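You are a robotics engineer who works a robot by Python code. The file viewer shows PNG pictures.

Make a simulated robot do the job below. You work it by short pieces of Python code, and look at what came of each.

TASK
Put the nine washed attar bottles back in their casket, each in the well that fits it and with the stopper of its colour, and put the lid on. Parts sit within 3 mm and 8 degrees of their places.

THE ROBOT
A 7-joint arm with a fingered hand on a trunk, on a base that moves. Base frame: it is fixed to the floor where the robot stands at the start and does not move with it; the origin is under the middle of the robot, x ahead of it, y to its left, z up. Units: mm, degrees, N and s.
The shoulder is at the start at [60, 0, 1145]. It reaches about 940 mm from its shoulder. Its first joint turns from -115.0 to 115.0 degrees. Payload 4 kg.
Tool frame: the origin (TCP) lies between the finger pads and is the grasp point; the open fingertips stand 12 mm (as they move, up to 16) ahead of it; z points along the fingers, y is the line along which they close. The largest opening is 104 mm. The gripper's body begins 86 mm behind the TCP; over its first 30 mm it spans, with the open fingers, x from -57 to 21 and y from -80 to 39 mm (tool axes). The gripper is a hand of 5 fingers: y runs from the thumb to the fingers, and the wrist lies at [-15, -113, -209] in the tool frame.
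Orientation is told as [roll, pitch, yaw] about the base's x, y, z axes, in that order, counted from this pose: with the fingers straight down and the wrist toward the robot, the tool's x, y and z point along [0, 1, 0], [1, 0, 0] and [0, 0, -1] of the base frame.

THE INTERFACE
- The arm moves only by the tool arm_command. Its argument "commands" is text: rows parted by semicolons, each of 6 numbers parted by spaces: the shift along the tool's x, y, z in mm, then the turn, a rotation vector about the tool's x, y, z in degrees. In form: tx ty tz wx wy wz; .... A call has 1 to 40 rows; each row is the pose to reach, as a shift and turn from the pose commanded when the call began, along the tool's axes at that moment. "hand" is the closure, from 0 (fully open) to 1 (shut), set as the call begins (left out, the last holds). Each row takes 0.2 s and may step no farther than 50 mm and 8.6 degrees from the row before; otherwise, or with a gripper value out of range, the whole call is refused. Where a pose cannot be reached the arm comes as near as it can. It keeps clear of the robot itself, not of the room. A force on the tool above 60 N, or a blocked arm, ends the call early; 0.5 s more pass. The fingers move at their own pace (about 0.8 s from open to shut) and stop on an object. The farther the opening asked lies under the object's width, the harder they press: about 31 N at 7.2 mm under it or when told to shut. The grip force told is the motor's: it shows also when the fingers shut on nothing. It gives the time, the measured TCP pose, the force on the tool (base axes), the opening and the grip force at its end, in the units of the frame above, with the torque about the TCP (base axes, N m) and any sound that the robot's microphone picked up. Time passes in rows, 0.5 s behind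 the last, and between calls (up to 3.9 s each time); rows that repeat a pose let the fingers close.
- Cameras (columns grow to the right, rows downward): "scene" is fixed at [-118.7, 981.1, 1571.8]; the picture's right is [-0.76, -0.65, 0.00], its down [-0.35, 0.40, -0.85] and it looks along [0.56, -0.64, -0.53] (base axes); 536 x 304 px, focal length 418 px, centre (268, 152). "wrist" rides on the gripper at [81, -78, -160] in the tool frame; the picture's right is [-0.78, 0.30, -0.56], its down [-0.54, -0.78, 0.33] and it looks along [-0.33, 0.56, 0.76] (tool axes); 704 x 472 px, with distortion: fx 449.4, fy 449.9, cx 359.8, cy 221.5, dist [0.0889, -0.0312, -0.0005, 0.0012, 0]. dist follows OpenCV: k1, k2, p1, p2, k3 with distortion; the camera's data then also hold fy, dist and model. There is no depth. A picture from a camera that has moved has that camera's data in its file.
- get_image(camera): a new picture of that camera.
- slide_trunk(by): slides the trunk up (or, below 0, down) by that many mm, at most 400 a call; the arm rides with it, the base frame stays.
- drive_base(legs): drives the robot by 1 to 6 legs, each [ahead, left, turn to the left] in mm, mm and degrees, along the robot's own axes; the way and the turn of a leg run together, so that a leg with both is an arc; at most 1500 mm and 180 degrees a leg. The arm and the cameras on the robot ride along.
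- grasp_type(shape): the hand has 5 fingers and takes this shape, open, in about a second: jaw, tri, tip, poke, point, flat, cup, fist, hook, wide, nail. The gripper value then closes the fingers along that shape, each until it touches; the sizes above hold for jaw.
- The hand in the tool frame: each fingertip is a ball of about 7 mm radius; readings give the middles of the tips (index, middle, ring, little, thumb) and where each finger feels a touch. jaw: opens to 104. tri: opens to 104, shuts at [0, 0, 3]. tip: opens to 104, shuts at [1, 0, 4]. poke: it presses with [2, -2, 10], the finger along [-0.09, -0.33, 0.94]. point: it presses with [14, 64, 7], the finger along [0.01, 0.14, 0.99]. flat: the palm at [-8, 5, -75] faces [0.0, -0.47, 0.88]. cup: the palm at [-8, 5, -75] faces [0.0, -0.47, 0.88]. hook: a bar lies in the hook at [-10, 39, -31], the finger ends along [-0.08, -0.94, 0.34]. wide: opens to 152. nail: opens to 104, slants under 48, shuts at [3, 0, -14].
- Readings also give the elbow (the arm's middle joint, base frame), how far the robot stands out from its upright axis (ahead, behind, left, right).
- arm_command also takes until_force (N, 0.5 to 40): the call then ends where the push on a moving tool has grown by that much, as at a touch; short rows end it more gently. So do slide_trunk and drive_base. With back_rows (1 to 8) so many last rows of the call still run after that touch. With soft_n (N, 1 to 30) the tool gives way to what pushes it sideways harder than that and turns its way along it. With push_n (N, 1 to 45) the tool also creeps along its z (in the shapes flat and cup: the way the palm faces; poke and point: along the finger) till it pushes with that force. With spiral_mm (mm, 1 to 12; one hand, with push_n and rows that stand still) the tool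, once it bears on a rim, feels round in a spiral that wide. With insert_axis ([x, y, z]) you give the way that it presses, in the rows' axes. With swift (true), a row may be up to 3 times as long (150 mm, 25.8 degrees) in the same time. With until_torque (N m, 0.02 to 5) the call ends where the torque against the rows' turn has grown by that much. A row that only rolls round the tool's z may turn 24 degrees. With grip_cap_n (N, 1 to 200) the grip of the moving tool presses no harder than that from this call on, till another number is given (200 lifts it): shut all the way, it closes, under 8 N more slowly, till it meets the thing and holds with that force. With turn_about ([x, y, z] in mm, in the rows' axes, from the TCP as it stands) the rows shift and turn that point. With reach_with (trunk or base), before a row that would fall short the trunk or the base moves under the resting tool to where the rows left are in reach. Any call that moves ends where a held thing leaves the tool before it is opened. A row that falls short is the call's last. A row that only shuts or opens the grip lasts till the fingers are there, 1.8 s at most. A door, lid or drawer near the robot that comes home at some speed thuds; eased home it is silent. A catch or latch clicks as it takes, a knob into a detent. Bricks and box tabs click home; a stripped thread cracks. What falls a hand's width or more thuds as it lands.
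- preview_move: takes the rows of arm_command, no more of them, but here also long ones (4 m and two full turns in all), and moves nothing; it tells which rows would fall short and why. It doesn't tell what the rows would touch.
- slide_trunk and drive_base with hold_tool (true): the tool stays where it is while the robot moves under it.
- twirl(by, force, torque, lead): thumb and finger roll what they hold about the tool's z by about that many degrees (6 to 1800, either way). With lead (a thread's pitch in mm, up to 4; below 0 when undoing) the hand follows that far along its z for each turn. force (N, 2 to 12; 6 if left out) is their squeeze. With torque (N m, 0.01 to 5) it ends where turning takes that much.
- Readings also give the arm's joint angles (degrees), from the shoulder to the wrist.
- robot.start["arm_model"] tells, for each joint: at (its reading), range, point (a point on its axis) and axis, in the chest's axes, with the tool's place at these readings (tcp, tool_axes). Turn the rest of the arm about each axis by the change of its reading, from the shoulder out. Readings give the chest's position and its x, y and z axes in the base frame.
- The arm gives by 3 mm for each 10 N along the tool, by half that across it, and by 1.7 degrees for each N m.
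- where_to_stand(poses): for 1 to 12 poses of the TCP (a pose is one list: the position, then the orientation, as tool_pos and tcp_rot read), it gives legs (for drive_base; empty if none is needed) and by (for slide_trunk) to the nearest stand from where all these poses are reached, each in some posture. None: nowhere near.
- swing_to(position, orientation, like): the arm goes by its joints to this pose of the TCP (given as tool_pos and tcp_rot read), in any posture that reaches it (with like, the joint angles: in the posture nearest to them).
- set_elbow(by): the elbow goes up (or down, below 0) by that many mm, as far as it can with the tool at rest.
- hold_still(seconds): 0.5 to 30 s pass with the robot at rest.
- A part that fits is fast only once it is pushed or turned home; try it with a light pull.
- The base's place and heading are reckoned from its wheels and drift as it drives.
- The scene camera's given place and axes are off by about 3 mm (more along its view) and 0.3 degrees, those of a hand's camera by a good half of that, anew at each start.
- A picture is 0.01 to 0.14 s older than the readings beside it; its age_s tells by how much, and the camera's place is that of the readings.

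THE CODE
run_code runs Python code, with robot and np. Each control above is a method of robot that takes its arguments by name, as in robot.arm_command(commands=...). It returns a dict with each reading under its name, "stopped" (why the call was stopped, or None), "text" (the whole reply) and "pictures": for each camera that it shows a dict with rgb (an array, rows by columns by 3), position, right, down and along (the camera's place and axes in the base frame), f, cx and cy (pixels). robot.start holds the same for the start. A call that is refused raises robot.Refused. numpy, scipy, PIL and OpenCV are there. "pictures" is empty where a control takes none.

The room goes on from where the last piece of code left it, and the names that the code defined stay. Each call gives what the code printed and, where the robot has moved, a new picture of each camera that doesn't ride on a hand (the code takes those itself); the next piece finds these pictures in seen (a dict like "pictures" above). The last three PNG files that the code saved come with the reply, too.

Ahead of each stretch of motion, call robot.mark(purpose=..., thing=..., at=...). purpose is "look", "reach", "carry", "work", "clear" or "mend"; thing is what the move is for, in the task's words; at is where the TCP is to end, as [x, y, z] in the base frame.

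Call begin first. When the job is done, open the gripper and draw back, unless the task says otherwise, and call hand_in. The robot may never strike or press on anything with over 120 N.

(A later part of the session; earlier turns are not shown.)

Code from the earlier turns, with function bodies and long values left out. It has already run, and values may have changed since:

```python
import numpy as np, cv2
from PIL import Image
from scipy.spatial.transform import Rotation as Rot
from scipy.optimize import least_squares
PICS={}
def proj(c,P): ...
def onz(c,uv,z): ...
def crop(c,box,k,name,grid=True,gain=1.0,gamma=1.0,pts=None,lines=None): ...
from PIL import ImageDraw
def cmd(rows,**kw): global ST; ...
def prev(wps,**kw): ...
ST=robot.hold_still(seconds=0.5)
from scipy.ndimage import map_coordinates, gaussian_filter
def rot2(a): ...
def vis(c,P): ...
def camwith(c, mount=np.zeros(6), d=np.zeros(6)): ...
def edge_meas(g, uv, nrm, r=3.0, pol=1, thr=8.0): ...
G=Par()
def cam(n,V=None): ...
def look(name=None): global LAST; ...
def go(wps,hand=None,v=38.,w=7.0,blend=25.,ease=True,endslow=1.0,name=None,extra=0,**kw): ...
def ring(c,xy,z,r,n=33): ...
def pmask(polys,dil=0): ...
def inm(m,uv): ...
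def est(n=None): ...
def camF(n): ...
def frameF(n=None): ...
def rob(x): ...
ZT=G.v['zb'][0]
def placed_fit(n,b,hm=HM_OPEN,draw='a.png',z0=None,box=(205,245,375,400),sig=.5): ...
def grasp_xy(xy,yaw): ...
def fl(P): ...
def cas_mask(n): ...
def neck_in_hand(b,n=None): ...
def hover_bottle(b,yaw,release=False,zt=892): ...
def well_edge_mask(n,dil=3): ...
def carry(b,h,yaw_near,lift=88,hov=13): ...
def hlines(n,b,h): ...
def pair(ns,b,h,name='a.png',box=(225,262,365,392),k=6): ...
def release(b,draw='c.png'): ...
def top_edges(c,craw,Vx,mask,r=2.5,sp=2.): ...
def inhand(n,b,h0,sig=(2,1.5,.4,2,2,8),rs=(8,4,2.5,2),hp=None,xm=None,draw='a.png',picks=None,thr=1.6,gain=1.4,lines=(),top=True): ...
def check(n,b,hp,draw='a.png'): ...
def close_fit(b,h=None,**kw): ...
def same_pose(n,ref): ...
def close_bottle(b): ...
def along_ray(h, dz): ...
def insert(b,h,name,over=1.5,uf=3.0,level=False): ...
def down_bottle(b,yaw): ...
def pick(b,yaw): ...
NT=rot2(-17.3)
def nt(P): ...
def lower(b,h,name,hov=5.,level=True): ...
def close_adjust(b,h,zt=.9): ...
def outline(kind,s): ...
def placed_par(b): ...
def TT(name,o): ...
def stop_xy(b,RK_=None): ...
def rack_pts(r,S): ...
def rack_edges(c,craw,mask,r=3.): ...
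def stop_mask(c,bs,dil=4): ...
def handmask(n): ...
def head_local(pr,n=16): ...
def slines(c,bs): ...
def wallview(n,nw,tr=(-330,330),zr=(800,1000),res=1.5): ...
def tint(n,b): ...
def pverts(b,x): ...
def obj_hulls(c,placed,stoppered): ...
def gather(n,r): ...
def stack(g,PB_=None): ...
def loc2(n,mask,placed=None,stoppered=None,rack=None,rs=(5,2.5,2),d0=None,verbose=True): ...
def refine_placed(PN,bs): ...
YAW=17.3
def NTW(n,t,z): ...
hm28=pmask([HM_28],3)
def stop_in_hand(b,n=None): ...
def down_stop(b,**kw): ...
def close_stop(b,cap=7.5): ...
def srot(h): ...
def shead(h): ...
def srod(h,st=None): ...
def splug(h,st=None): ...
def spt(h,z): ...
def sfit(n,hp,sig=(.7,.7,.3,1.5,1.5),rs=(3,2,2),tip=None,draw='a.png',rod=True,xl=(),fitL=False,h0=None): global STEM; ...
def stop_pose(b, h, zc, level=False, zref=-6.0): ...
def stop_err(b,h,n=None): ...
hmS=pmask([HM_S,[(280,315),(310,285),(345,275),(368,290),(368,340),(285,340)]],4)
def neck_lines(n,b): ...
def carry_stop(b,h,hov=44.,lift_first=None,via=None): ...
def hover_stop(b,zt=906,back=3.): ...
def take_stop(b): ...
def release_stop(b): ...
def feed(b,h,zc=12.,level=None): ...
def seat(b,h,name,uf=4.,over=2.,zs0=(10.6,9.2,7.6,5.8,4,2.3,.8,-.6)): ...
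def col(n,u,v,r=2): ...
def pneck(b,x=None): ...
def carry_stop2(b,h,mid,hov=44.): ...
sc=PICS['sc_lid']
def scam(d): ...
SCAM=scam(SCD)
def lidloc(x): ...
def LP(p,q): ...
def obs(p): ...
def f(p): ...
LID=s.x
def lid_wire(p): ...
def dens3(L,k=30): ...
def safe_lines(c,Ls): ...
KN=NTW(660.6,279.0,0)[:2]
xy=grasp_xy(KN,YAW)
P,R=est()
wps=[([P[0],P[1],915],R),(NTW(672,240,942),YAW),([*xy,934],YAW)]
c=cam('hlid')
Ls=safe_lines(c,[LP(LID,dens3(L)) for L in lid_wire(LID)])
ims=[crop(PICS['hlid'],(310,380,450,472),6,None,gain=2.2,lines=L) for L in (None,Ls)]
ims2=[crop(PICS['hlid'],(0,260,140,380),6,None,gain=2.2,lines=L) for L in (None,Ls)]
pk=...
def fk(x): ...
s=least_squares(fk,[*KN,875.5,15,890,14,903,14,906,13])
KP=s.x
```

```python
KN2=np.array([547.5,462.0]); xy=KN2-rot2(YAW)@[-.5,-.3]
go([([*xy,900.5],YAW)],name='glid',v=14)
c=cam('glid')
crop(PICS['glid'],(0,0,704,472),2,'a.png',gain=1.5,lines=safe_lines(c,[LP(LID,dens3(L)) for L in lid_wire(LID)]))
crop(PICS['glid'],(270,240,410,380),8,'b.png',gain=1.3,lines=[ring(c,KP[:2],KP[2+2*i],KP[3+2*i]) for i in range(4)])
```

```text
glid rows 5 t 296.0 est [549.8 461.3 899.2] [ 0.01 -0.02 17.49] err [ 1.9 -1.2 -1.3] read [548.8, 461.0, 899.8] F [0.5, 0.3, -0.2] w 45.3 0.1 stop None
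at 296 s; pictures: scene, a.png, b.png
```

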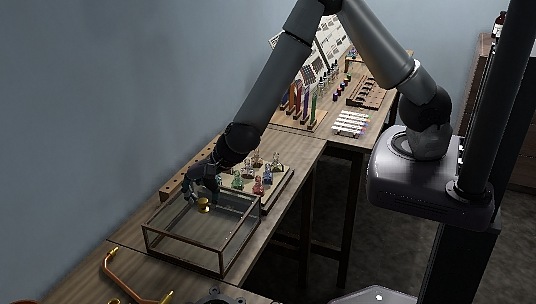

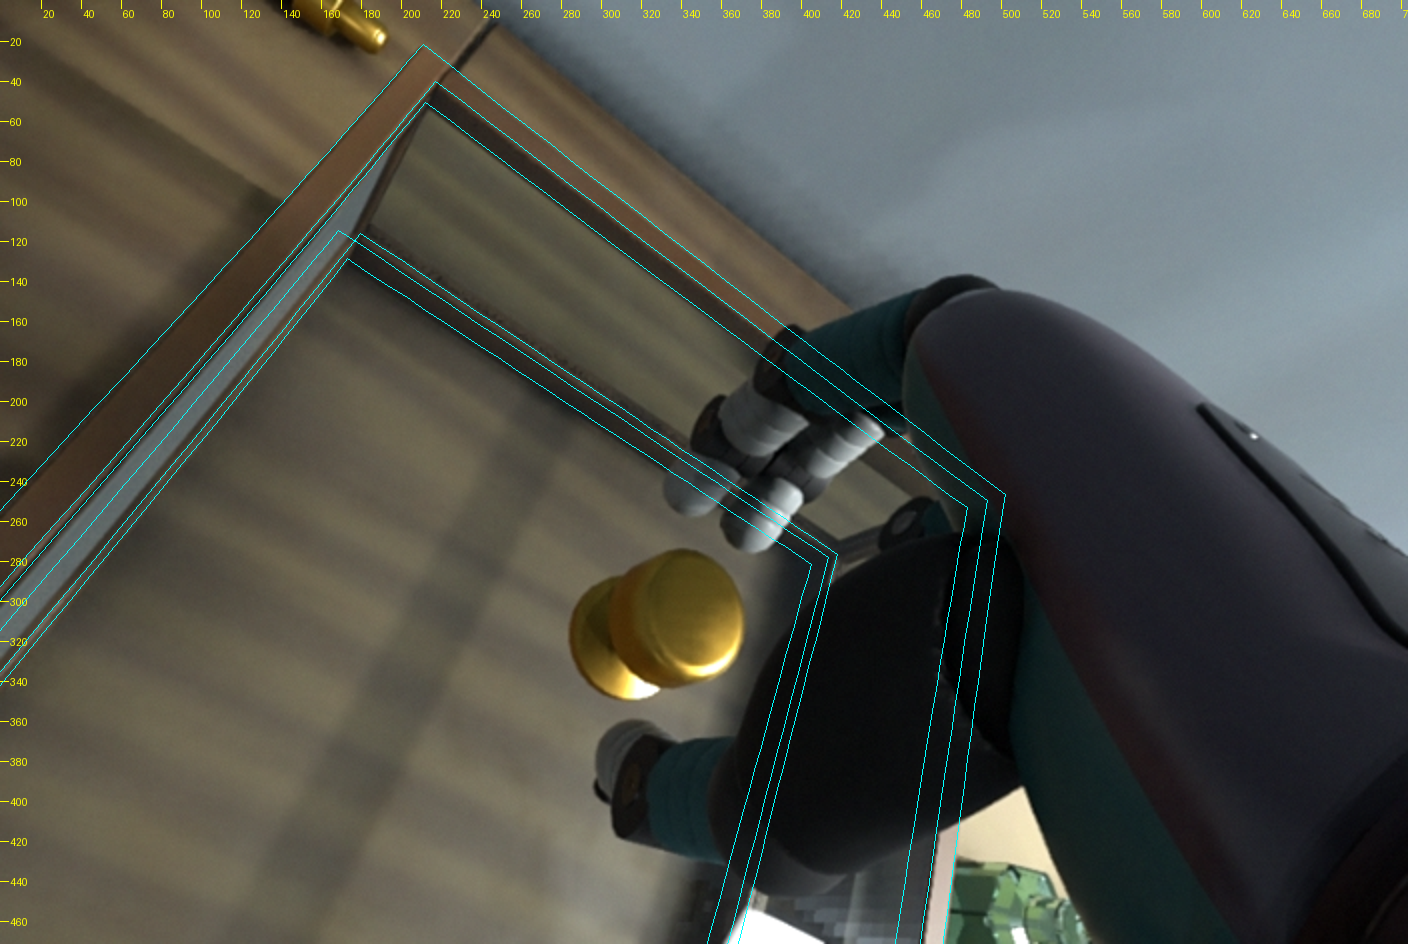

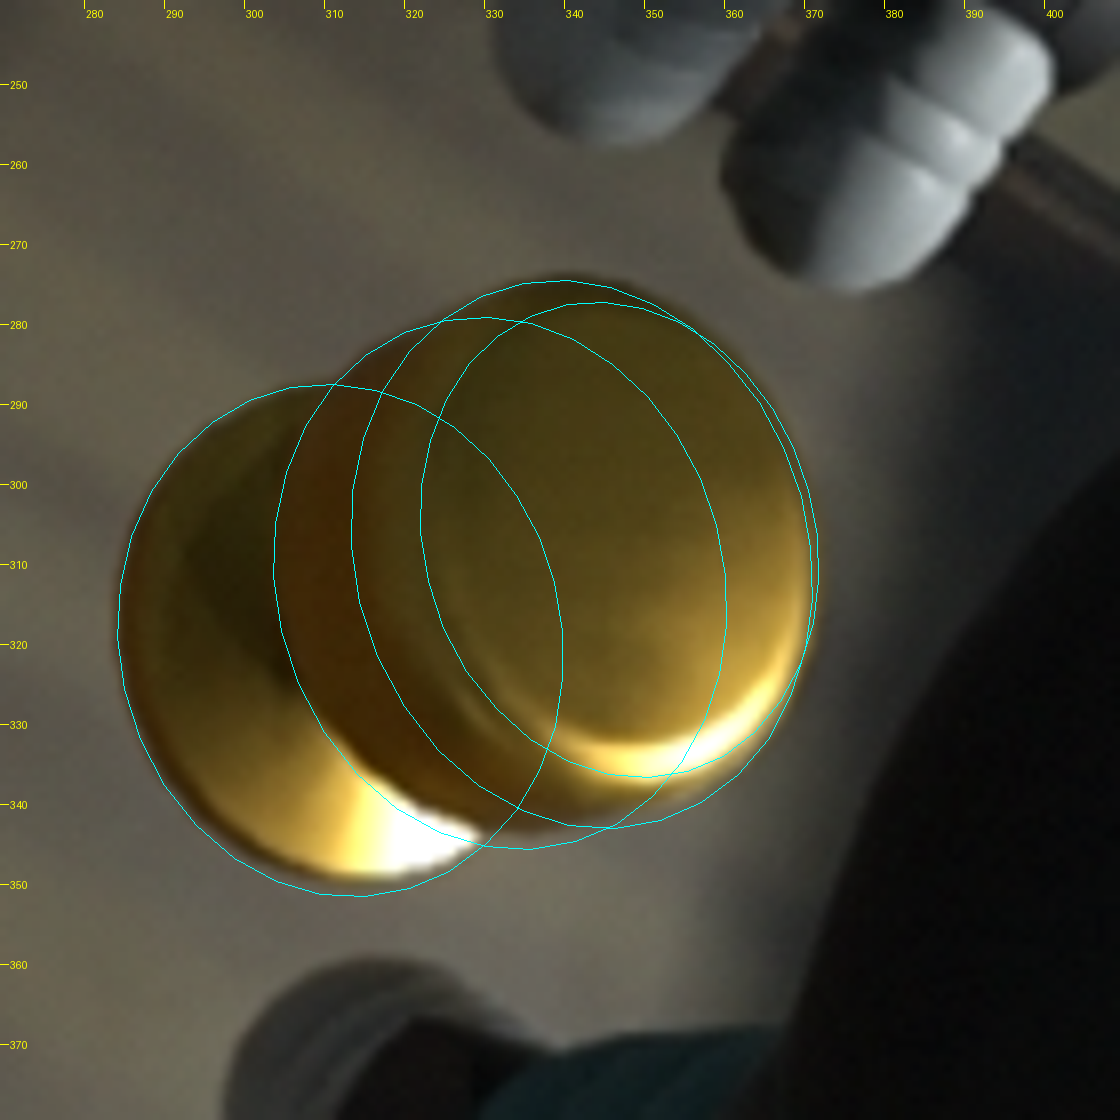

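```python
P,R=est(); d=np.r_[np.array([547.7,462.1])-rot2(17.5)@[-.5,-.3],900.0]-P; print(d.round(2)); r=np.r_[R.T@(d*.85),0,0,0]
cmd(np.array([r,r]),hand=1.0,grip_cap_n=7.5); look('clid')
print('t',ST['time_s'],'w',ST['gripper_width'],ST['gripper_force'],'F',ST['force'],ST['moment'],ST.get('touch'),ST['fingertips'],est()[0].round(1))
c=cam('clid')
crop(PICS['clid'],(0,0,704,472),2,'a.png',gain=1.5,lines=safe_lines(c,[LP(LID,dens3(L)) for L in lid_wire(LID)]))
crop(PICS['clid'],(270,240,410,380),7,'b.png',gain=1.3)
```

```text
[-1.71  1.25  0.77]
t 297.0 w 23.4 0.7 F [0.7, 0.3, 0.6] [-0.03, -0.05, 0.0] [[5.9, 12.8, 3.6], [-5.7, 12.4, 3.7], None, None, [0.8, -14.2, 3.5]] [[9.2, 17.5, 4.2], [-9.1, 17.9, 4.1], [-24.7, -7.2, -55.1], [-37.2, -7.6, -62.0], [-0.4, -20.7, 2.8]] [546.1 461.5 900.8]
at 297 s; pictures: scene, a.png, b.png
```

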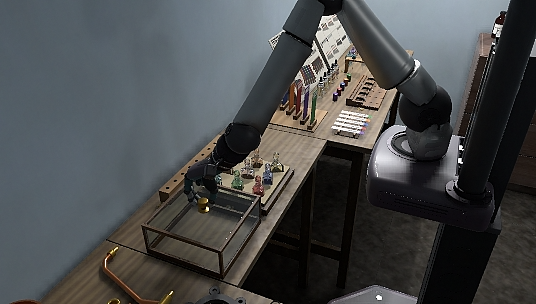

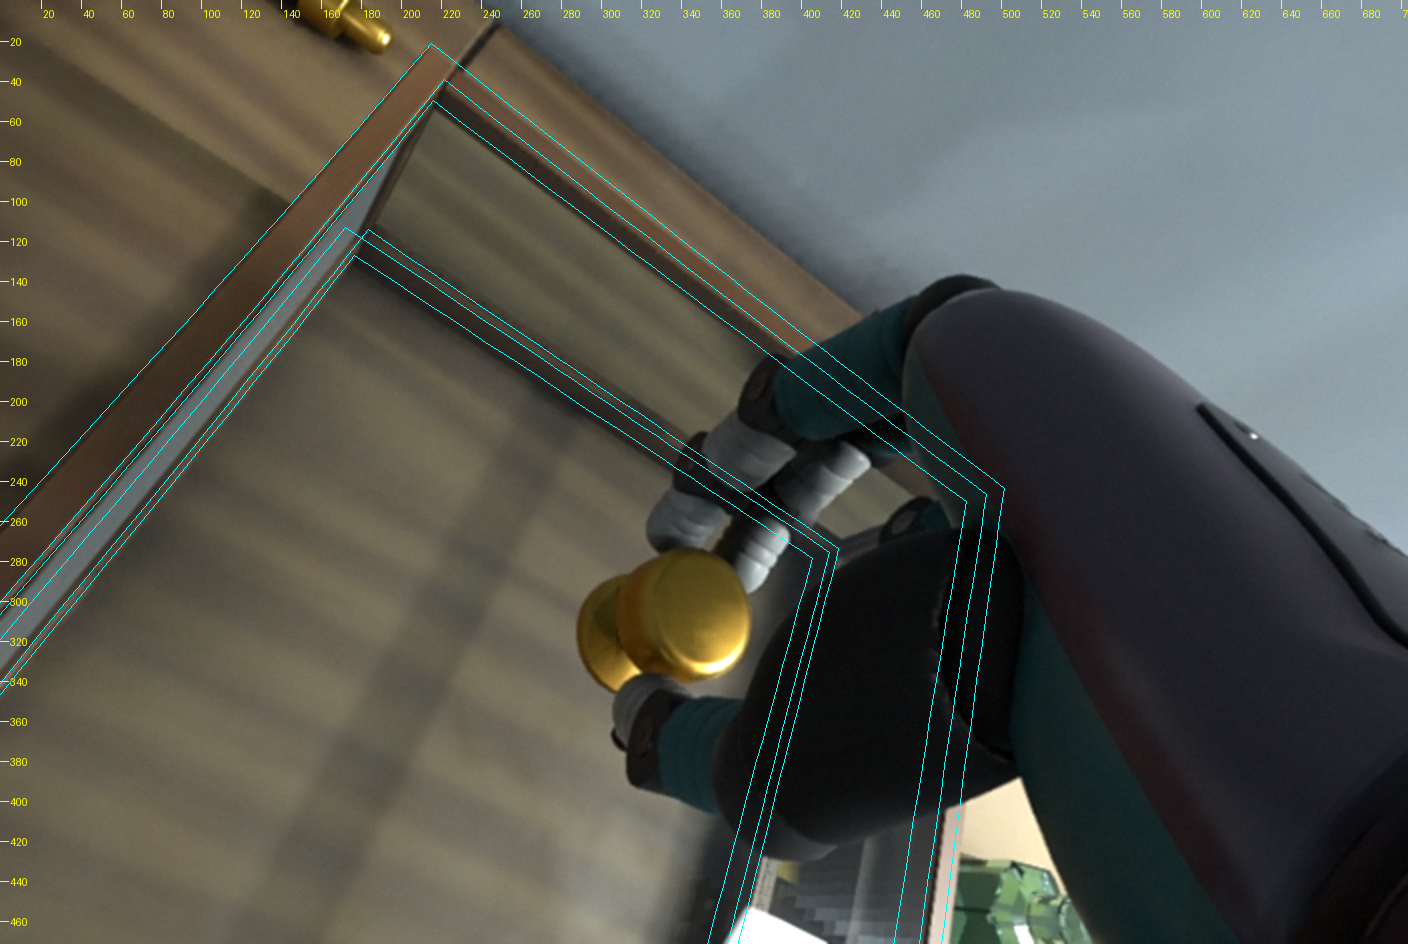

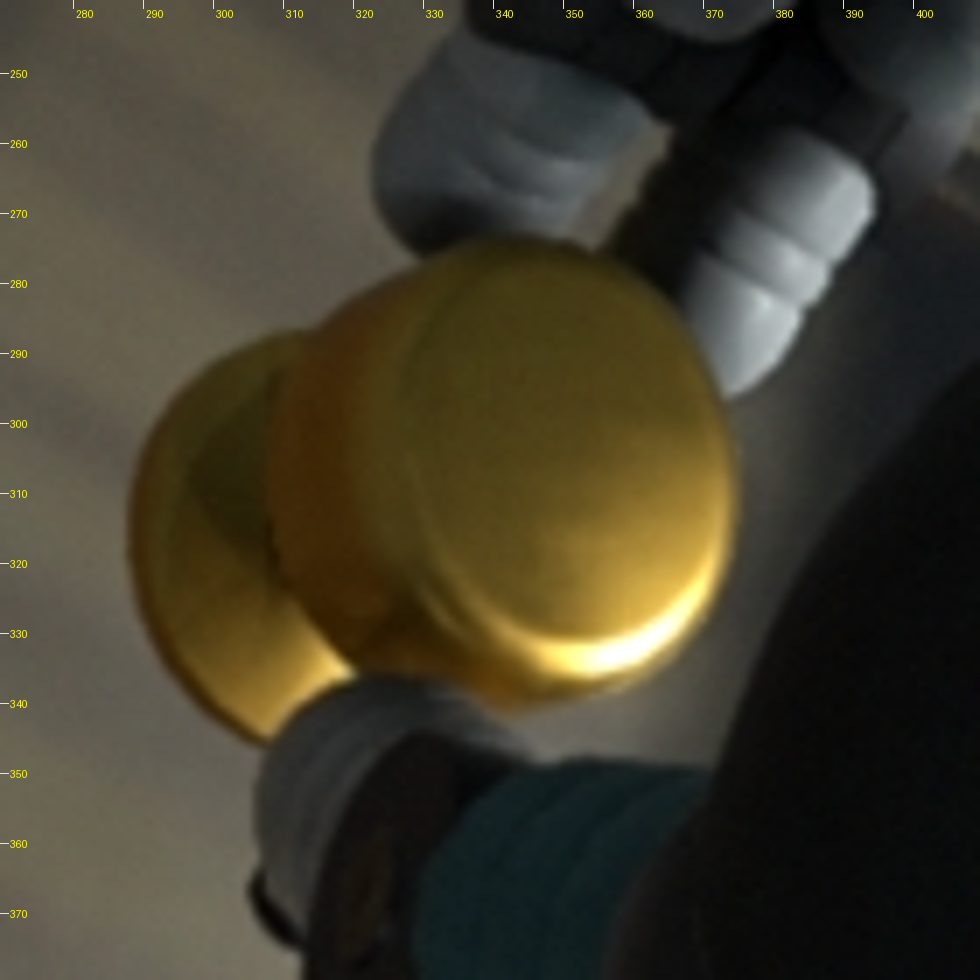

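```python
def pm(pts,dil=3): return pmask([np.array(pts,float)],dil)
hmL=pm([(318,262),(335,222),(365,200),(372,175),(385,172),(455,140),(490,132),(704,230),(704,472),(545,472),(508,392),(440,415),(400,434),(360,425),(355,412),(312,396),(300,365),(284,335),(284,300),(305,284)],4)
hmL45=pm([(326,245),(345,196),(375,175),(392,158),(455,140),(490,132),(704,230),(704,472),(545,472),(508,394),(440,432),(400,452),(360,436),(305,420),(294,385),(256,340),(256,305),(305,270)],4)
def side_pts(side,h,z,s):
    s=np.asarray(s,float); o=np.ones_like(s)
    return {'L':np.c_[s,h*o,z*o],'R':np.c_[s,-h*o,z*o],'B':np.c_[h*o,s,z*o],'F':np.c_[-h*o,s,z*o]}[side]
def lid_pose0(p=None):
    p=LID if p is None else p
    return NTW(p[0],p[1],ZT),Rot.from_euler('z',17.3+p[2],degrees=True).as_matrix()
def profile(c,pose,side,z,hs_,s,mask):
    O,Rl=pose; g=c['rgb'].astype(float); out=[]
    for h in hs_:
        U=proj(c,side_pts(side,h,z,s)@Rl.T+O); ok=(U[:,0]>2)&(U[:,0]<701)&(U[:,1]>2)&(U[:,1]<469); ok[ok]&=~inm(mask,U[ok])
        out.append([map_coordinates(g[...,k],[U[ok,1],U[ok,0]],order=1).mean() if ok.sum()>3 else 0 for k in range(3)])
    return np.array(out)
def prof_img(rows,hs_,fn,gain=2.2):
    W=1600; im=Image.new('RGB',(W,130*len(rows))); d=ImageDraw.Draw(im)
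    for i,(name,p) in enumerate(rows):
        strip=Image.fromarray(np.clip(p[None]*gain,0,255).astype(np.uint8)).resize((W,40),Image.BILINEAR); im.paste(strip,(0,130*i))
        y=p.mean(1); d.line([((j+.5)*W/len(y),130*i+125-min(v,160)*.5) for j,v in enumerate(y)],fill='white'); d.text((5,130*i+42),name,fill='yellow')
        for h in range(int(np.ceil(hs_[0]/2))*2,int(hs_[-1]),2):
            X=(h-hs_[0])/(hs_[-1]-hs_[0])*W; d.line([(X,130*i+40),(X,130*i+47)],fill='yellow'); d.text((X-8,130*i+52),str(h),fill='yellow')
    im.save(fn)
hs_=np.arange(30,116,.1)
rows=[(n+' B',profile(cam(n),lid_pose0(),'B',92,hs_,s,m)) for n,m,s in (('hlid',hmL45,np.linspace(0,90,60)),('glid',hmL45,np.linspace(0,90,60)),('clid',hmL,np.linspace(0,90,60)),('osteal',hmS,np.linspace(-90,-30,60)),('rsteal',hmS,np.linspace(-90,-30,60)),('osgreen',hmS,np.linspace(-90,-30,60)))]
prof_img(rows,hs_,'a.png')
hs_=np.arange(88,116,.05)
rows=[(n+' L',profile(cam(n),lid_pose0(),'L',92,hs_,s,m)) for n,m,s in (('hlid',hmL45,np.linspace(-30,20,60)),('glid',hmL45,np.linspace(-30,20,60)),('clid',hmL,np.linspace(-30,20,60)))]
prof_img(rows,hs_,'b.png')
print({n:(NT@cam(n)['position'][:2]-LID[:2]).round(1).tolist()+[round(cam(n)['position'][2]-ZT,1)] for n in ('hlid','glid','clid','osteal','rsteal','osgreen')})
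```

```text
{'hlid': [-77.4, 80.4, np.float64(314.7)], 'glid': [-75.5, 76.4, np.float64(278.5)], 'clid': [-78.7, 78.1, np.float64(280.0)], 'osteal': [-8.5, -108.8, np.float64(293.9)], 'rsteal': [-21.3, -105.7, np.float64(240.8)], 'osgreen': [-76.1, -107.6, np.float64(291.5)]}
at 297 s; pictures: a.png, b.png
```

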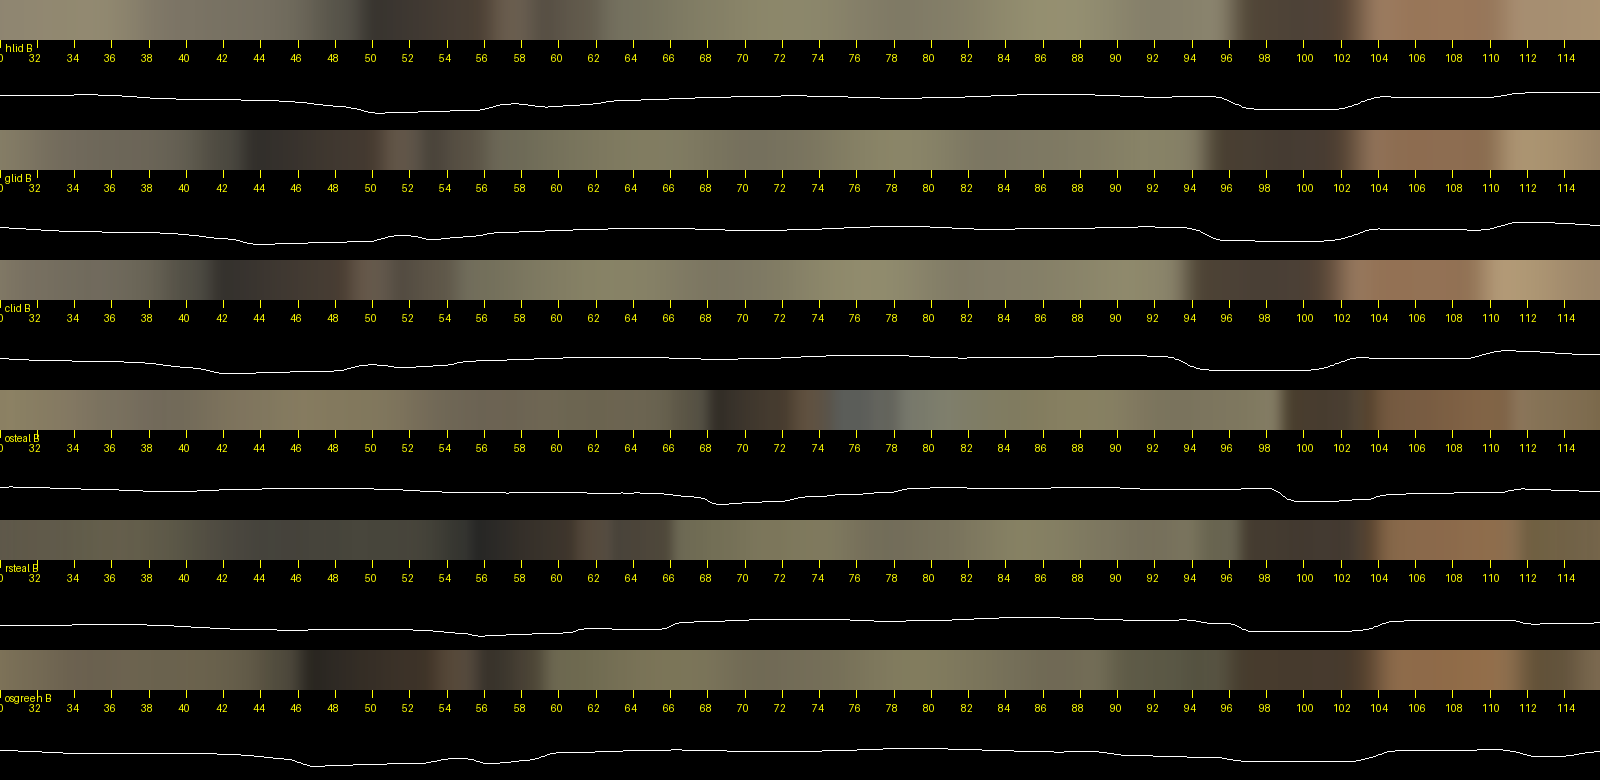

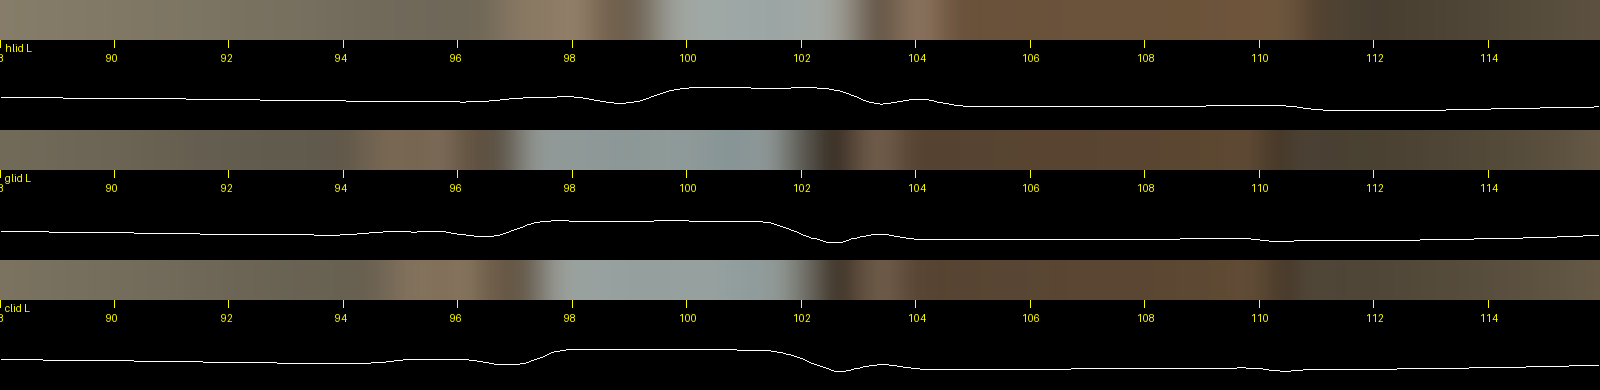

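```python
robot.mark(purpose='carry',thing='lid',at=fl([*G.v['C'][:2],900.3+19.4]))
cmd(np.array([[0,0,0,0,0,0],[0,0,-2,0,0,0],[0,0,-7,0,0,0],[0,0,-14,0,0,0],[0,0,-20,0,0,0]]),hand=1.0,grip_cap_n=28); look('ulid')
print('t',ST['time_s'],'w',ST['gripper_width'],ST['gripper_force'],'F',ST['force'],ST['moment'],ST.get('touch'),ST['fingertips'],est()[0].round(1),ST['stopped'],ST.get('heard'))
ims=[crop(PICS[n],(0,0,500,472),2,None,gain=1.5) for n in ('clid','ulid')]
Image.fromarray(np.hstack([np.array(i) for i in ims])).save('a.png')
```

```text
t 298.5 w 17.1 28.0 F [-1.1, 0.1, -5.2] [-0.01, -0.01, 0.01] [[6.8, 12.8, 4.5], [-7.3, 12.1, 4.2], None, None, [1.7, -12.3, 3.1]] [[9.4, 15.9, 4.5], [-10.2, 16.7, 2.9], [-25.6, -6.3, -64.3], [-36.7, -5.7, -70.2], [-0.6, -18.5, 3.2]] [546.6 462.3 920.2] None None
at 299 s; pictures: scene, a.png
```

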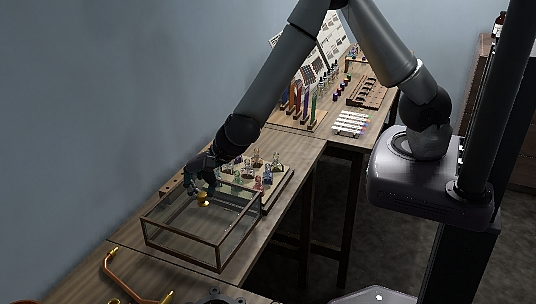

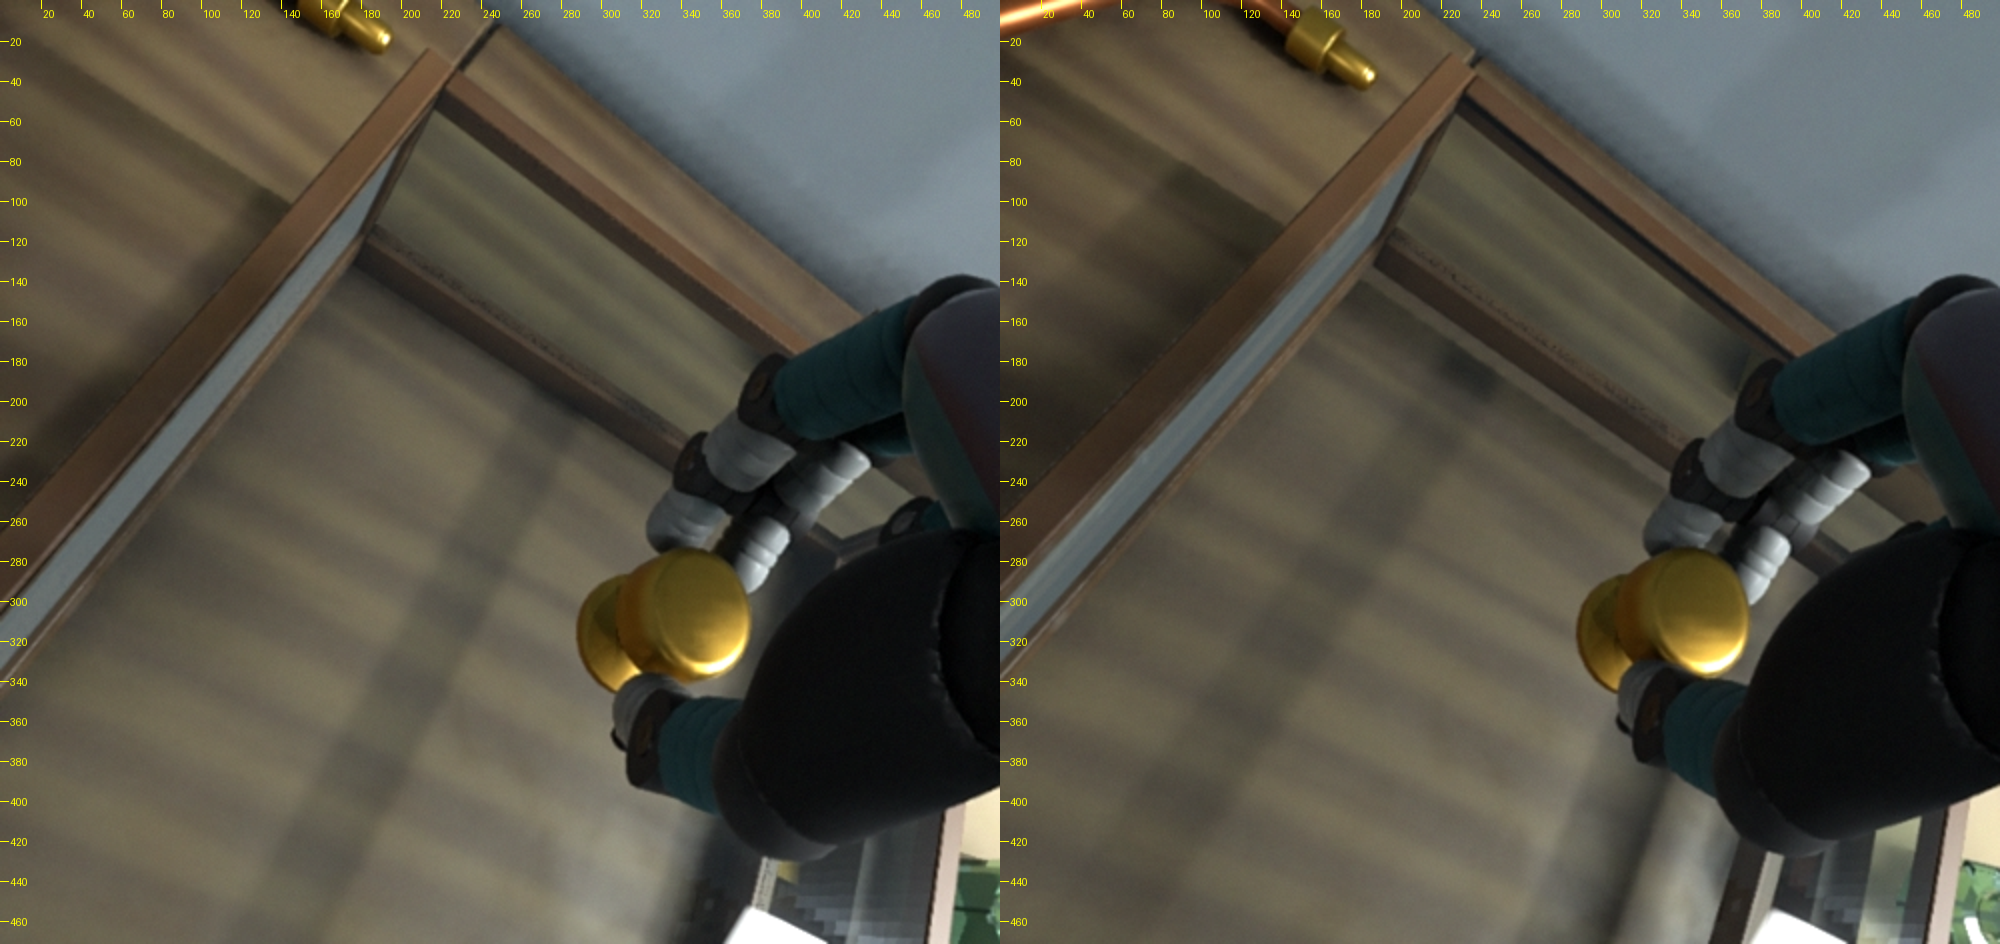

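```python
from scipy.ndimage import gaussian_filter
LE=[['B',103.7,91.7,(-20,98),1],['B',103.3,83.8,(-20,95),-1],['B',103.1,15.7,(-20,95),1],['B',103.,0,(-20,95),-1],['B',111.4,91.5,(-20,100),0],['B',111.3,15.7,(-20,95),1],
    ['L',105.4,15.7,(-50,85),1],['L',103.3,83.8,(-50,40),-1],['L',111.4,91.5,(-50,100),0],['L',103.,0,(-50,90),0],
    ['R',103.7,91.7,(-40,40),1],['R',111.4,91.5,(-40,40),0],['R',103.1,15.7,(-60,40),1],['R',103.,0,(-60,40),-1]]
GP=np.array([0,0,114.])
def lidF(x):
    Rl=Rot.from_rotvec(np.radians(x[3:6])).as_matrix(); return x[:3]-Rl@GP,Rl
KB=[(92.8,14.3),(110.9,13.75),(119.2,13.8)]
def knob_pts(k,ang): z,r=KB[k]; return np.c_[r*np.cos(ang),r*np.sin(ang),np.full(len(ang),z)]
def lid_meas(n,x,r,mask,use=None,thr=2.5):
    c=camF(n); g=gaussian_filter(PICS[n]['rgb'].astype(float).mean(2),.5); O,Rl=lidF(x); out=[]
    for i,(side,h,z,rg,pol) in enumerate(LE):
        if use is not None and i not in use: continue
        s=np.arange(rg[0],rg[1],2.5); U=proj(c,side_pts(side,h,z,s)@Rl.T+O); T=proj(c,side_pts(side,h,z,s+1)@Rl.T+O)-U; Nn=proj(c,side_pts(side,h+1,z,s)@Rl.T+O)-U
        nv=np.c_[T[:,1],-T[:,0]]/np.linalg.norm(T,axis=1)[:,None]; nv*=np.sign((nv*Nn).sum(1))[:,None]
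        ok=(U[:,0]>5)&(U[:,0]<698)&(U[:,1]>5)&(U[:,1]<467); ok[ok]&=~inm(mask,U[ok])
        if ok.sum()<2: continue
        e,k,b_,_=edge_meas(g,U[ok],nv[ok],r,pol,thr)
        if k.sum(): out.append((i,s[ok][k],e[k],nv[ok][k]))
    return out
def knob_meas(n,x,r=3):
    c=camF(n); a=PICS[n]['rgb'].astype(float); g=gaussian_filter((a[...,0]-a[...,2])/(a.sum(2)+30)*300,.5); O,Rl=lidF(x); out=[]
    for k,(a0,a1) in ((0,(75,150)),(2,(-85,-50))):
        ang=np.radians(np.arange(a0,a1,6.)); U=proj(c,knob_pts(k,ang)@Rl.T+O); T=proj(c,knob_pts(k,ang+.02)@Rl.T+O)-U
        nv=np.c_[T[:,1],-T[:,0]]/np.linalg.norm(T,axis=1)[:,None]; ctr=proj(c,Rl@[0,0,KB[k][0]]+O); nv*=np.sign((nv*(U-ctr)).sum(1))[:,None]
        e,ok,_,_=edge_meas(g,U,nv,r,-1,4); out.append((k,ang[ok],e[ok],nv[ok]))
    return out
def lid_fit(n,x0,xp=None,sig=(1.5,1.5,1.5,3,3,5),rs=(4,2.5,2),mask=None,use=None,draw='a.png',knob=True,verbose=True):
    mask=hmL if mask is None else mask; c=camF(n); x=np.array(x0,float); xp=x.copy() if xp is None else xp
    for r in rs:
        M=lid_meas(n,x,r,mask,use); K=knob_meas(n,x,max(r,3)) if knob else []
        def res(x):
            O,Rl=lidF(x); return [((proj(c,side_pts(*LE[i][:3],s)@Rl.T+O)-e)*nv).sum(1) for i,s,e,nv in M]+[((proj(c,knob_pts(k,a)@Rl.T+O)-e)*nv).sum(1) for k,a,e,nv in K if len(a)]
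        s_=least_squares(lambda x:np.r_[np.concatenate([rob(y/(.5 if r<3 else 1.2))*min(1,np.sqrt(12/len(y))) for y in res(x)]),(x-xp)/np.array(sig)],x); x=s_.x
    Rs=res(x); nm=[LE[i][0]+str(i) for i,*_ in M]+['K%d'%k for k,a,*_ in K if len(a)]
    if verbose: print(n,'lid in hand',x.round(2),'sd',np.sqrt(np.diag(np.linalg.inv(s_.jac.T@s_.jac))).round(2),' '.join('%s:%d/%.1f~%.1f'%(a,len(y),np.median(y),np.median(np.abs(y-np.median(y)))) for a,y in zip(nm,Rs)))
    if draw:
        O,Rl=lidF(x); crop(PICS[n],(0,0,520,472),3,draw,gain=1.6,pts=np.concatenate([m[2] for m in M+K]),lines=safe_lines(c,[side_pts(*E[:3],np.linspace(-E[1],E[1],40))@Rl.T+O for E in LE if E[2] in (0,91.5)]))
    return x,M,K,Rs
def lid_on_table(n):
    P,F=frameF(n); O,Rl=lid_pose0(); return np.r_[F.T@(O+Rl@GP-P),np.degrees(Rot.from_matrix(F.T@Rl).as_rotvec())]
for n,m in (('hlid',hmL45),('glid',hmL45),('clid',hmL)):
    x0=lid_on_table(n); print(x0.round(2)); xc,M,K,Rs=lid_fit(n,x0,sig=(1.5,1.5,1.5,.1,.1,.5),rs=(3,2.5,2),mask=m if n!='hlid' else m)
```

```text
[  0.34  -1.57 -38.91   0.12   0.07  -0.37]
hlid lid in hand [ -1.68  -1.5  -36.32   0.23   0.24  -0.1 ] sd [0.19 0.06 0.14 0.04 0.06 0.05] B0:40/0.1~0.1 B1:38/0.2~0.1 B2:43/-0.3~0.1 B3:42/0.2~0.1 B4:38/-0.2~0.1 B5:35/0.1~0.1 L6:52/-0.2~0.0 L7:35/-0.1~0.1 L8:19/0.3~0.0 L9:43/-0.1~0.3 R10:4/-0.2~0.0 R11:5/0.9~0.0 R12:8/-0.2~0.0 R13:4/1.7~0.1 K0:13/-0.0~0.1 K2:6/-0.8~0.0
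[-1.32  2.04 -2.46 -0.01  0.02 -0.35]
glid lid in hand [-2.49  1.45 -1.54  0.27  0.22 -0.12] sd [0.18 0.06 0.1  0.04 0.06 0.05] B0:41/-0.0~0.1 B1:39/0.4~0.1 B2:37/-0.2~0.1 B3:40/0.3~0.1 B4:41/-0.5~0.0 B5:31/0.2~0.1 L6:49/-0.1~0.0 L7:32/-0.0~0.1 L8:29/0.5~0.1 L9:35/-0.3~0.2 R10:8/-0.5~0.1 R11:9/0.4~0.1 R12:3/-0.2~0.2 K0:13/-0.2~0.1 K2:6/-1.2~0.0
[ 2.2   0.75 -4.04  0.11 -0.04 -0.26]
clid lid in hand [-1.32  0.18 -1.41  0.22  0.23 -0.08] sd [0.18 0.06 0.09 0.04 0.06 0.05] B0:42/0.0~0.1 B1:39/0.4~0.1 B2:39/-0.2~0.1 B3:43/0.3~0.1 B4:38/-0.4~0.0 B5:34/0.1~0.2 L6:51/-0.1~0.1 L7:33/-0.1~0.1 L8:32/0.7~0.2 L9:39/-0.2~0.2 R10:12/-0.3~0.1 R11:12/0.6~0.1 R12:5/-0.2~0.0 K0:13/-0.1~0.2 K2:6/-1.1~0.1
at 299 s; pictures: a.png
```

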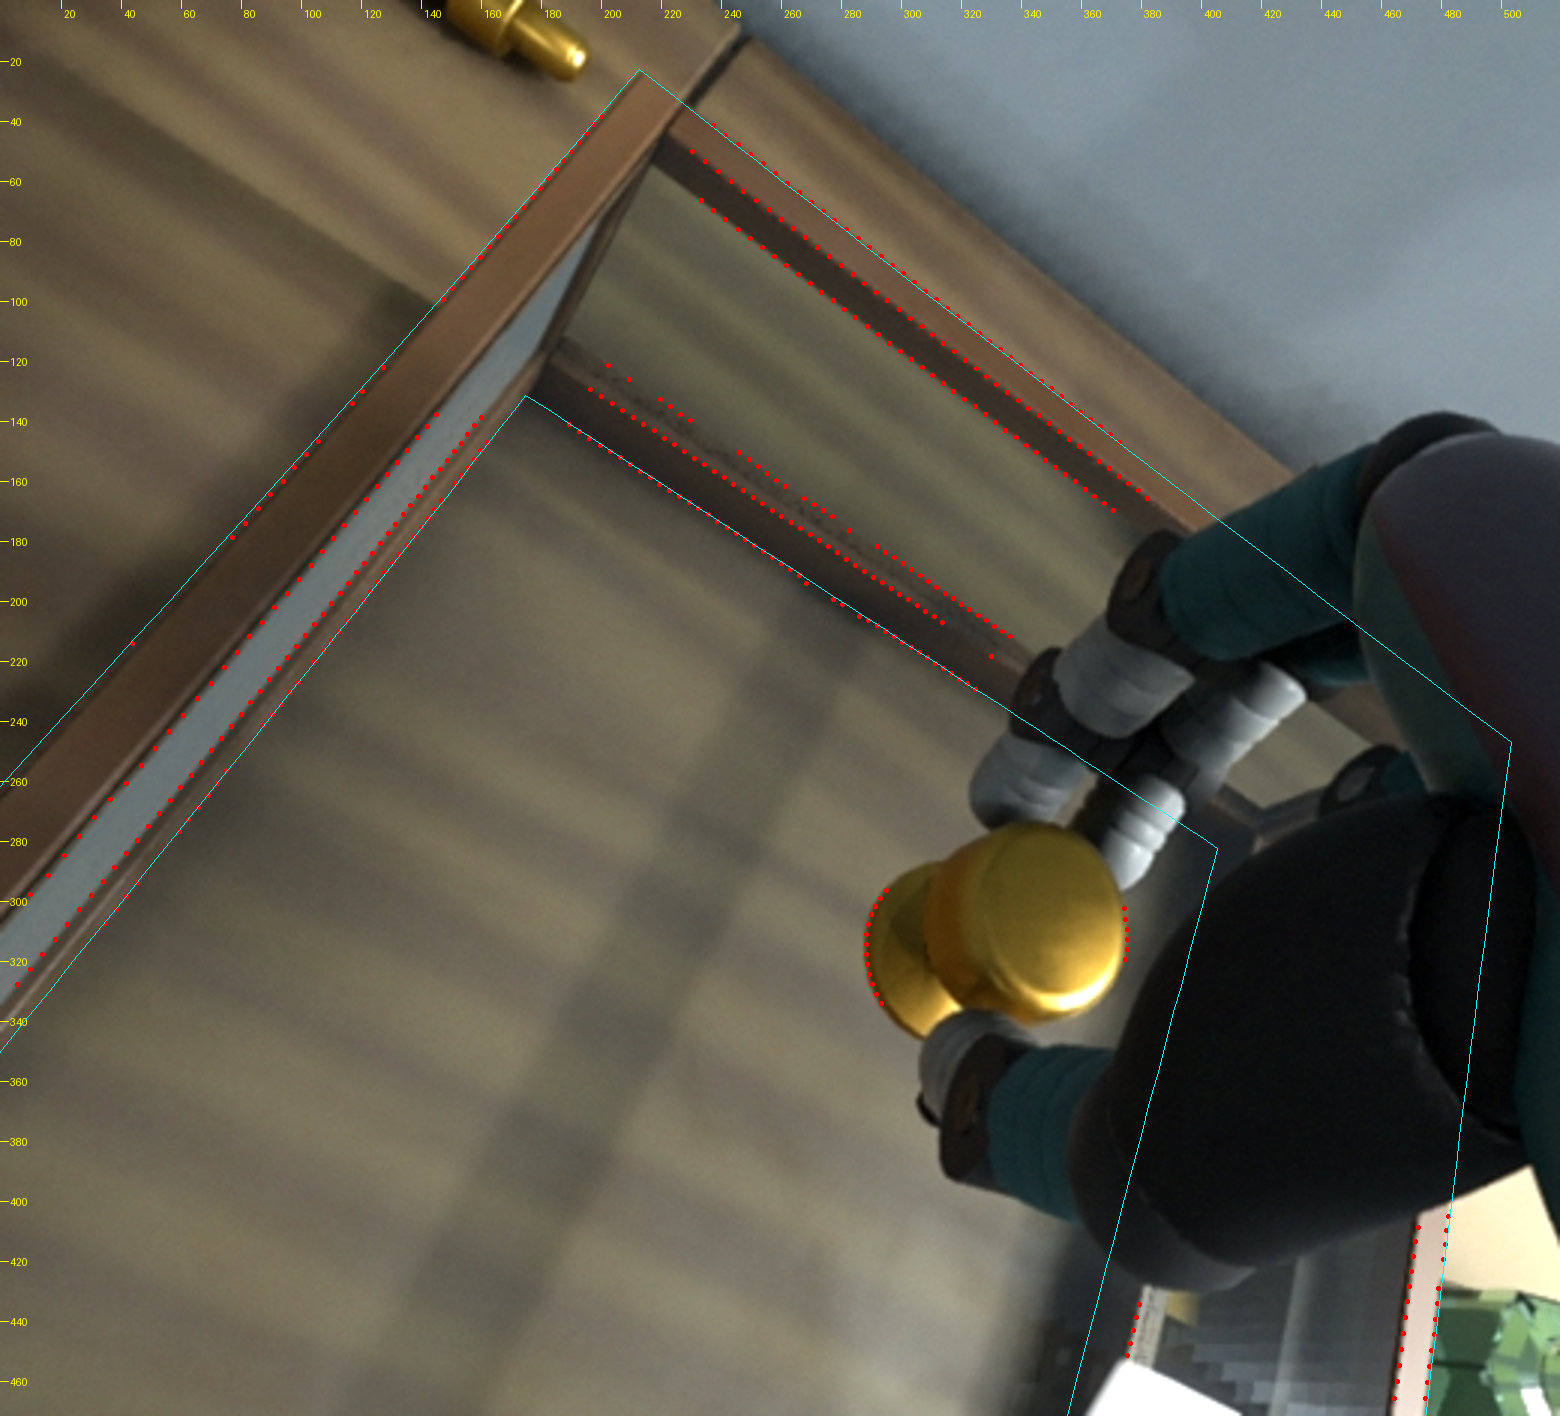

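```python
def meas_world(n,pose,E,mask,r=2.,thr=2.5,c=None):
    c=cam(n) if c is None else c; g=gaussian_filter(PICS[n]['rgb'].astype(float).mean(2),.5); O,Rl=pose; side,h,z,rg,pol=E
    s=np.arange(rg[0],rg[1],2.5); Q=side_pts(side,h,z,s)@Rl.T+O; U=proj(c,Q); T=proj(c,side_pts(side,h,z,s+1)@Rl.T+O)-U; Nn=proj(c,side_pts(side,h+1,z,s)@Rl.T+O)-U
    nv=np.c_[T[:,1],-T[:,0]]/np.linalg.norm(T,axis=1)[:,None]; nv*=np.sign((nv*Nn).sum(1))[:,None]
    ok=vis(c,Q)&(U[:,0]>5)&(U[:,0]<698)&(U[:,1]>5)&(U[:,1]<467); ok[ok]&=~inm(mask,U[ok])
    if ok.sum()<3: return None
    e,k,_,_=edge_meas(g,U[ok],nv[ok],r,pol,thr)
    return (s[ok][k],e[k],nv[ok][k]) if k.sum()>2 else None
TY={'to':(111.4,91.5),'ti':(103.7,91.7),'tu':(103.3,83.8),'bt':(103.1,15.7),'bb':(103.,0),'bo':(111.3,15.7),'gl':(105.4,15.7),'ob':(111.3,0.)}
LT=['ti','tu','bt','bb','to','bo','gl','tu','to','bb','ti','to','bt','bb']
OBS=[]
for n,m in (('hlid',hmL45),('glid',hmL45),('clid',hmL)):
    x,M,K,Rs=lid_fit(n,lid_on_table(n),sig=(1.5,1.5,1.5,.1,.1,.5),rs=(3,2.5,2),mask=m,draw=None,verbose=False)
    for i,s,e,nv in M:
        if i!=13: OBS.append((n,LE[i][0],LT[i],s,e,nv))
for n in ('osteal','rsteal','fsteal','osgreen','rsgreen','osred','rsred','osclear','w1','ospink'):
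    cn=NT@cam(n)['position'][:2]-LID[:2]
    Es=[('B',t,(-92,20),p) for t,p in (('ti',1),('tu',-1),('bt',1),('bb',-1),('to',0))]
    if cn[1]>-118: Es+=[('R','to',(-100,100),0)]
    else: Es=[('B',t,(-92,20),p) for t,p in (('ti',1),('to',0))]+[('R','ob',(-100,100),0)]
    if n in('osred','rsred'): Es+=[('F','ti',(-98,-40),0),('F','ob',(-100,-40),0)]
    for side,t,rg,p in Es:
        o=meas_world(n,lid_pose0(),(side,*TY[t],rg,p),hm28)
        if o is not None: OBS.append((n,side,t,*o))
keys=list(TY); npics=['hlid','glid','clid']; others=sorted({o[0] for o in OBS}-set(npics))
def unpack(v):
    T={k:np.array(TY[k])+v[2*i:2*i+2] for i,k in enumerate(keys)}; j=2*len(keys); p=LID[:3]+v[j:j+3]; zt=v[j+3]; j+=4
    D={n:v[j+6*i:j+6*i+6] for i,n in enumerate(npics+others)}; return T,p,zt,D
def fres(v,det=False):
    T,p,zt,D=unpack(v); O,Rl=lid_pose0(p); O=O+[0,0,zt]; C={n:camwith(PICS[n],G.v['mount'],G.v.get('d'+n,np.zeros(6))+D[n]) for n in D}
    R_=[((proj(C[n],side_pts(sd,*T[t],s)@Rl.T+O)-e)*nv).sum(1) for n,sd,t,s,e,nv in OBS]
    if det: return R_
    pri=[(T['to'][0]-T['bo'][0])/.25,(T['to'][0]-T['ob'][0])/.25,(T['tu'][0]-T['bb'][0])/.25,(T['bt'][0]-T['bb'][0])/.25,(T['ti'][0]-T['tu'][0]-.3)/.3,(T['to'][1]-T['ti'][1])/.4,(T['bo'][1]-T['bt'][1])/.4,(T['gl'][1]-T['bt'][1])/.4,T['bb'][1]/.2,T['ob'][1]/.2,zt/.6]
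    return np.r_[np.concatenate([rob(y/.5)*min(1,np.sqrt(5/len(y))) for y in R_]),pri,v[:2*len(keys)]/3,np.concatenate([D[n]/np.array([.9]*3+[.07]*3) for n in npics]),np.concatenate([D[n]/np.array([.25]*3+[.04]*3) for n in others])]
s=least_squares(fres,np.zeros(2*len(keys)+4+6*len(npics+others))); T,p,zt,D=unpack(s.x); sd=np.sqrt(np.diag(np.linalg.inv(s.jac.T@s.jac)))
print({k:T[k].round(2).tolist() for k in T},p.round(2),round(zt,2),'sd',sd[:20].round(2)); print({n:D[n].round(2).tolist() for n in npics})
print(' '.join('%s/%s%s:%.1f'%(o[0],o[1],o[2],np.median(y)) for o,y in zip(OBS,fres(s.x,True))))
```

```text
{'to': [110.95, 93.7], 'ti': [103.58, 93.7], 'tu': [103.39, 84.75], 'bt': [103.38, 16.6], 'bb': [103.36, -0.14], 'bo': [111.05, 16.74], 'gl': [105.69, 16.59], 'ob': [110.62, 0.01]} [660.2  278.23   0.09] -0.88 sd [0.17 0.28 0.14 0.29 0.16 0.27 0.22 0.32 0.17 0.19 0.26 0.38 0.18 0.51
 0.17 0.2  0.18 0.19 0.04 0.41]
{'hlid': [1.4, -0.73, -1.36, 0.0, 0.01, -0.09], 'glid': [0.45, -0.09, 0.02, 0.02, -0.05, 0.01], 'clid': [2.47, 0.27, -1.5, -0.08, 0.0, -0.04]}
hlid/Bti:0.5 hlid/Btu:-0.1 hlid/Bbt:0.0 hlid/Bbb:-0.0 hlid/Bto:-0.1 hlid/Bbo:-0.1 hlid/Lgl:0.1 hlid/Ltu:-0.0 hlid/Lto:-0.2 hlid/Lbb:0.1 hlid/Rti:-0.3 hlid/Rto:0.6 hlid/Rbt:-0.4 glid/Bti:0.4 glid/Btu:-0.1 glid/Bbt:0.0 glid/Bbb:-0.0 glid/Bto:-0.1 glid/Bbo:0.0 glid/Lgl:-0.0 glid/Ltu:0.2 glid/Lto:-0.0 glid/Lbb:-0.2 glid/Rti:-0.3 glid/Rto:0.5 glid/Rbt:-0.3 clid/Bti:0.5 clid/Btu:-0.1 clid/Bbt:0.1 clid/Bbb:0.0 clid/Bto:-0.1 clid/Bbo:-0.0 clid/Lgl:0.1 clid/Ltu:-0.1 clid/Lto:0.1 clid/Lbb:-0.1 clid/Rti:-0.3 clid/Rto:0.5 clid/Rbt:-0.5 osteal/Bti:-0.2 osteal/Btu:0.1 osteal/Bbt:0.2 osteal/Bbb:0.0 osteal/Bto:-0.1 osteal/Rto:0.1 rsteal/Bti:-0.0 rsteal/Btu:0.0 rsteal/Bbt:0.0 rsteal/Bbb:0.1 rsteal/Bto:-0.1 rsteal/Rto:0.2 fsteal/Bti:-0.1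 fsteal/Btu:0.0 fsteal/Bbt:0.0 fsteal/Bbb:0.1 fsteal/Bto:-0.1 fsteal/Rto:0.1 osgreen/Bti:0.1 osgreen/Btu:-0.0 osgreen/Bbt:0.1 osgreen/Bbb:0.1 osgreen/Bto:-0.3 osgreen/Rto:0.1 rsgreen/Bti:0.1 rsgreen/Btu:0.1 rsgreen/Bbt:-0.0 rsgreen/Bbb:-0.1 rsgreen/Rto:-0.1 osred/Btu:0.1 osred/Bbt:0.2 osred/Bbb:0.1 osred/Rto:0.0 osred/Fti:-0.0 osred/Fob:0.3 rsred/Bbt:0.2 rsred/Bbb:0.1 rsred/Rto:0.0 rsred/Fti:0.0 rsred/Fob:0.2 osclear/Rob:-0.0 w1/Bti:0.1 w1/Bto:-0.2 w1/Rob:-0.1 ospink/Rob:-0.0
at 299 s; pictures: none, as the robot has not moved
```

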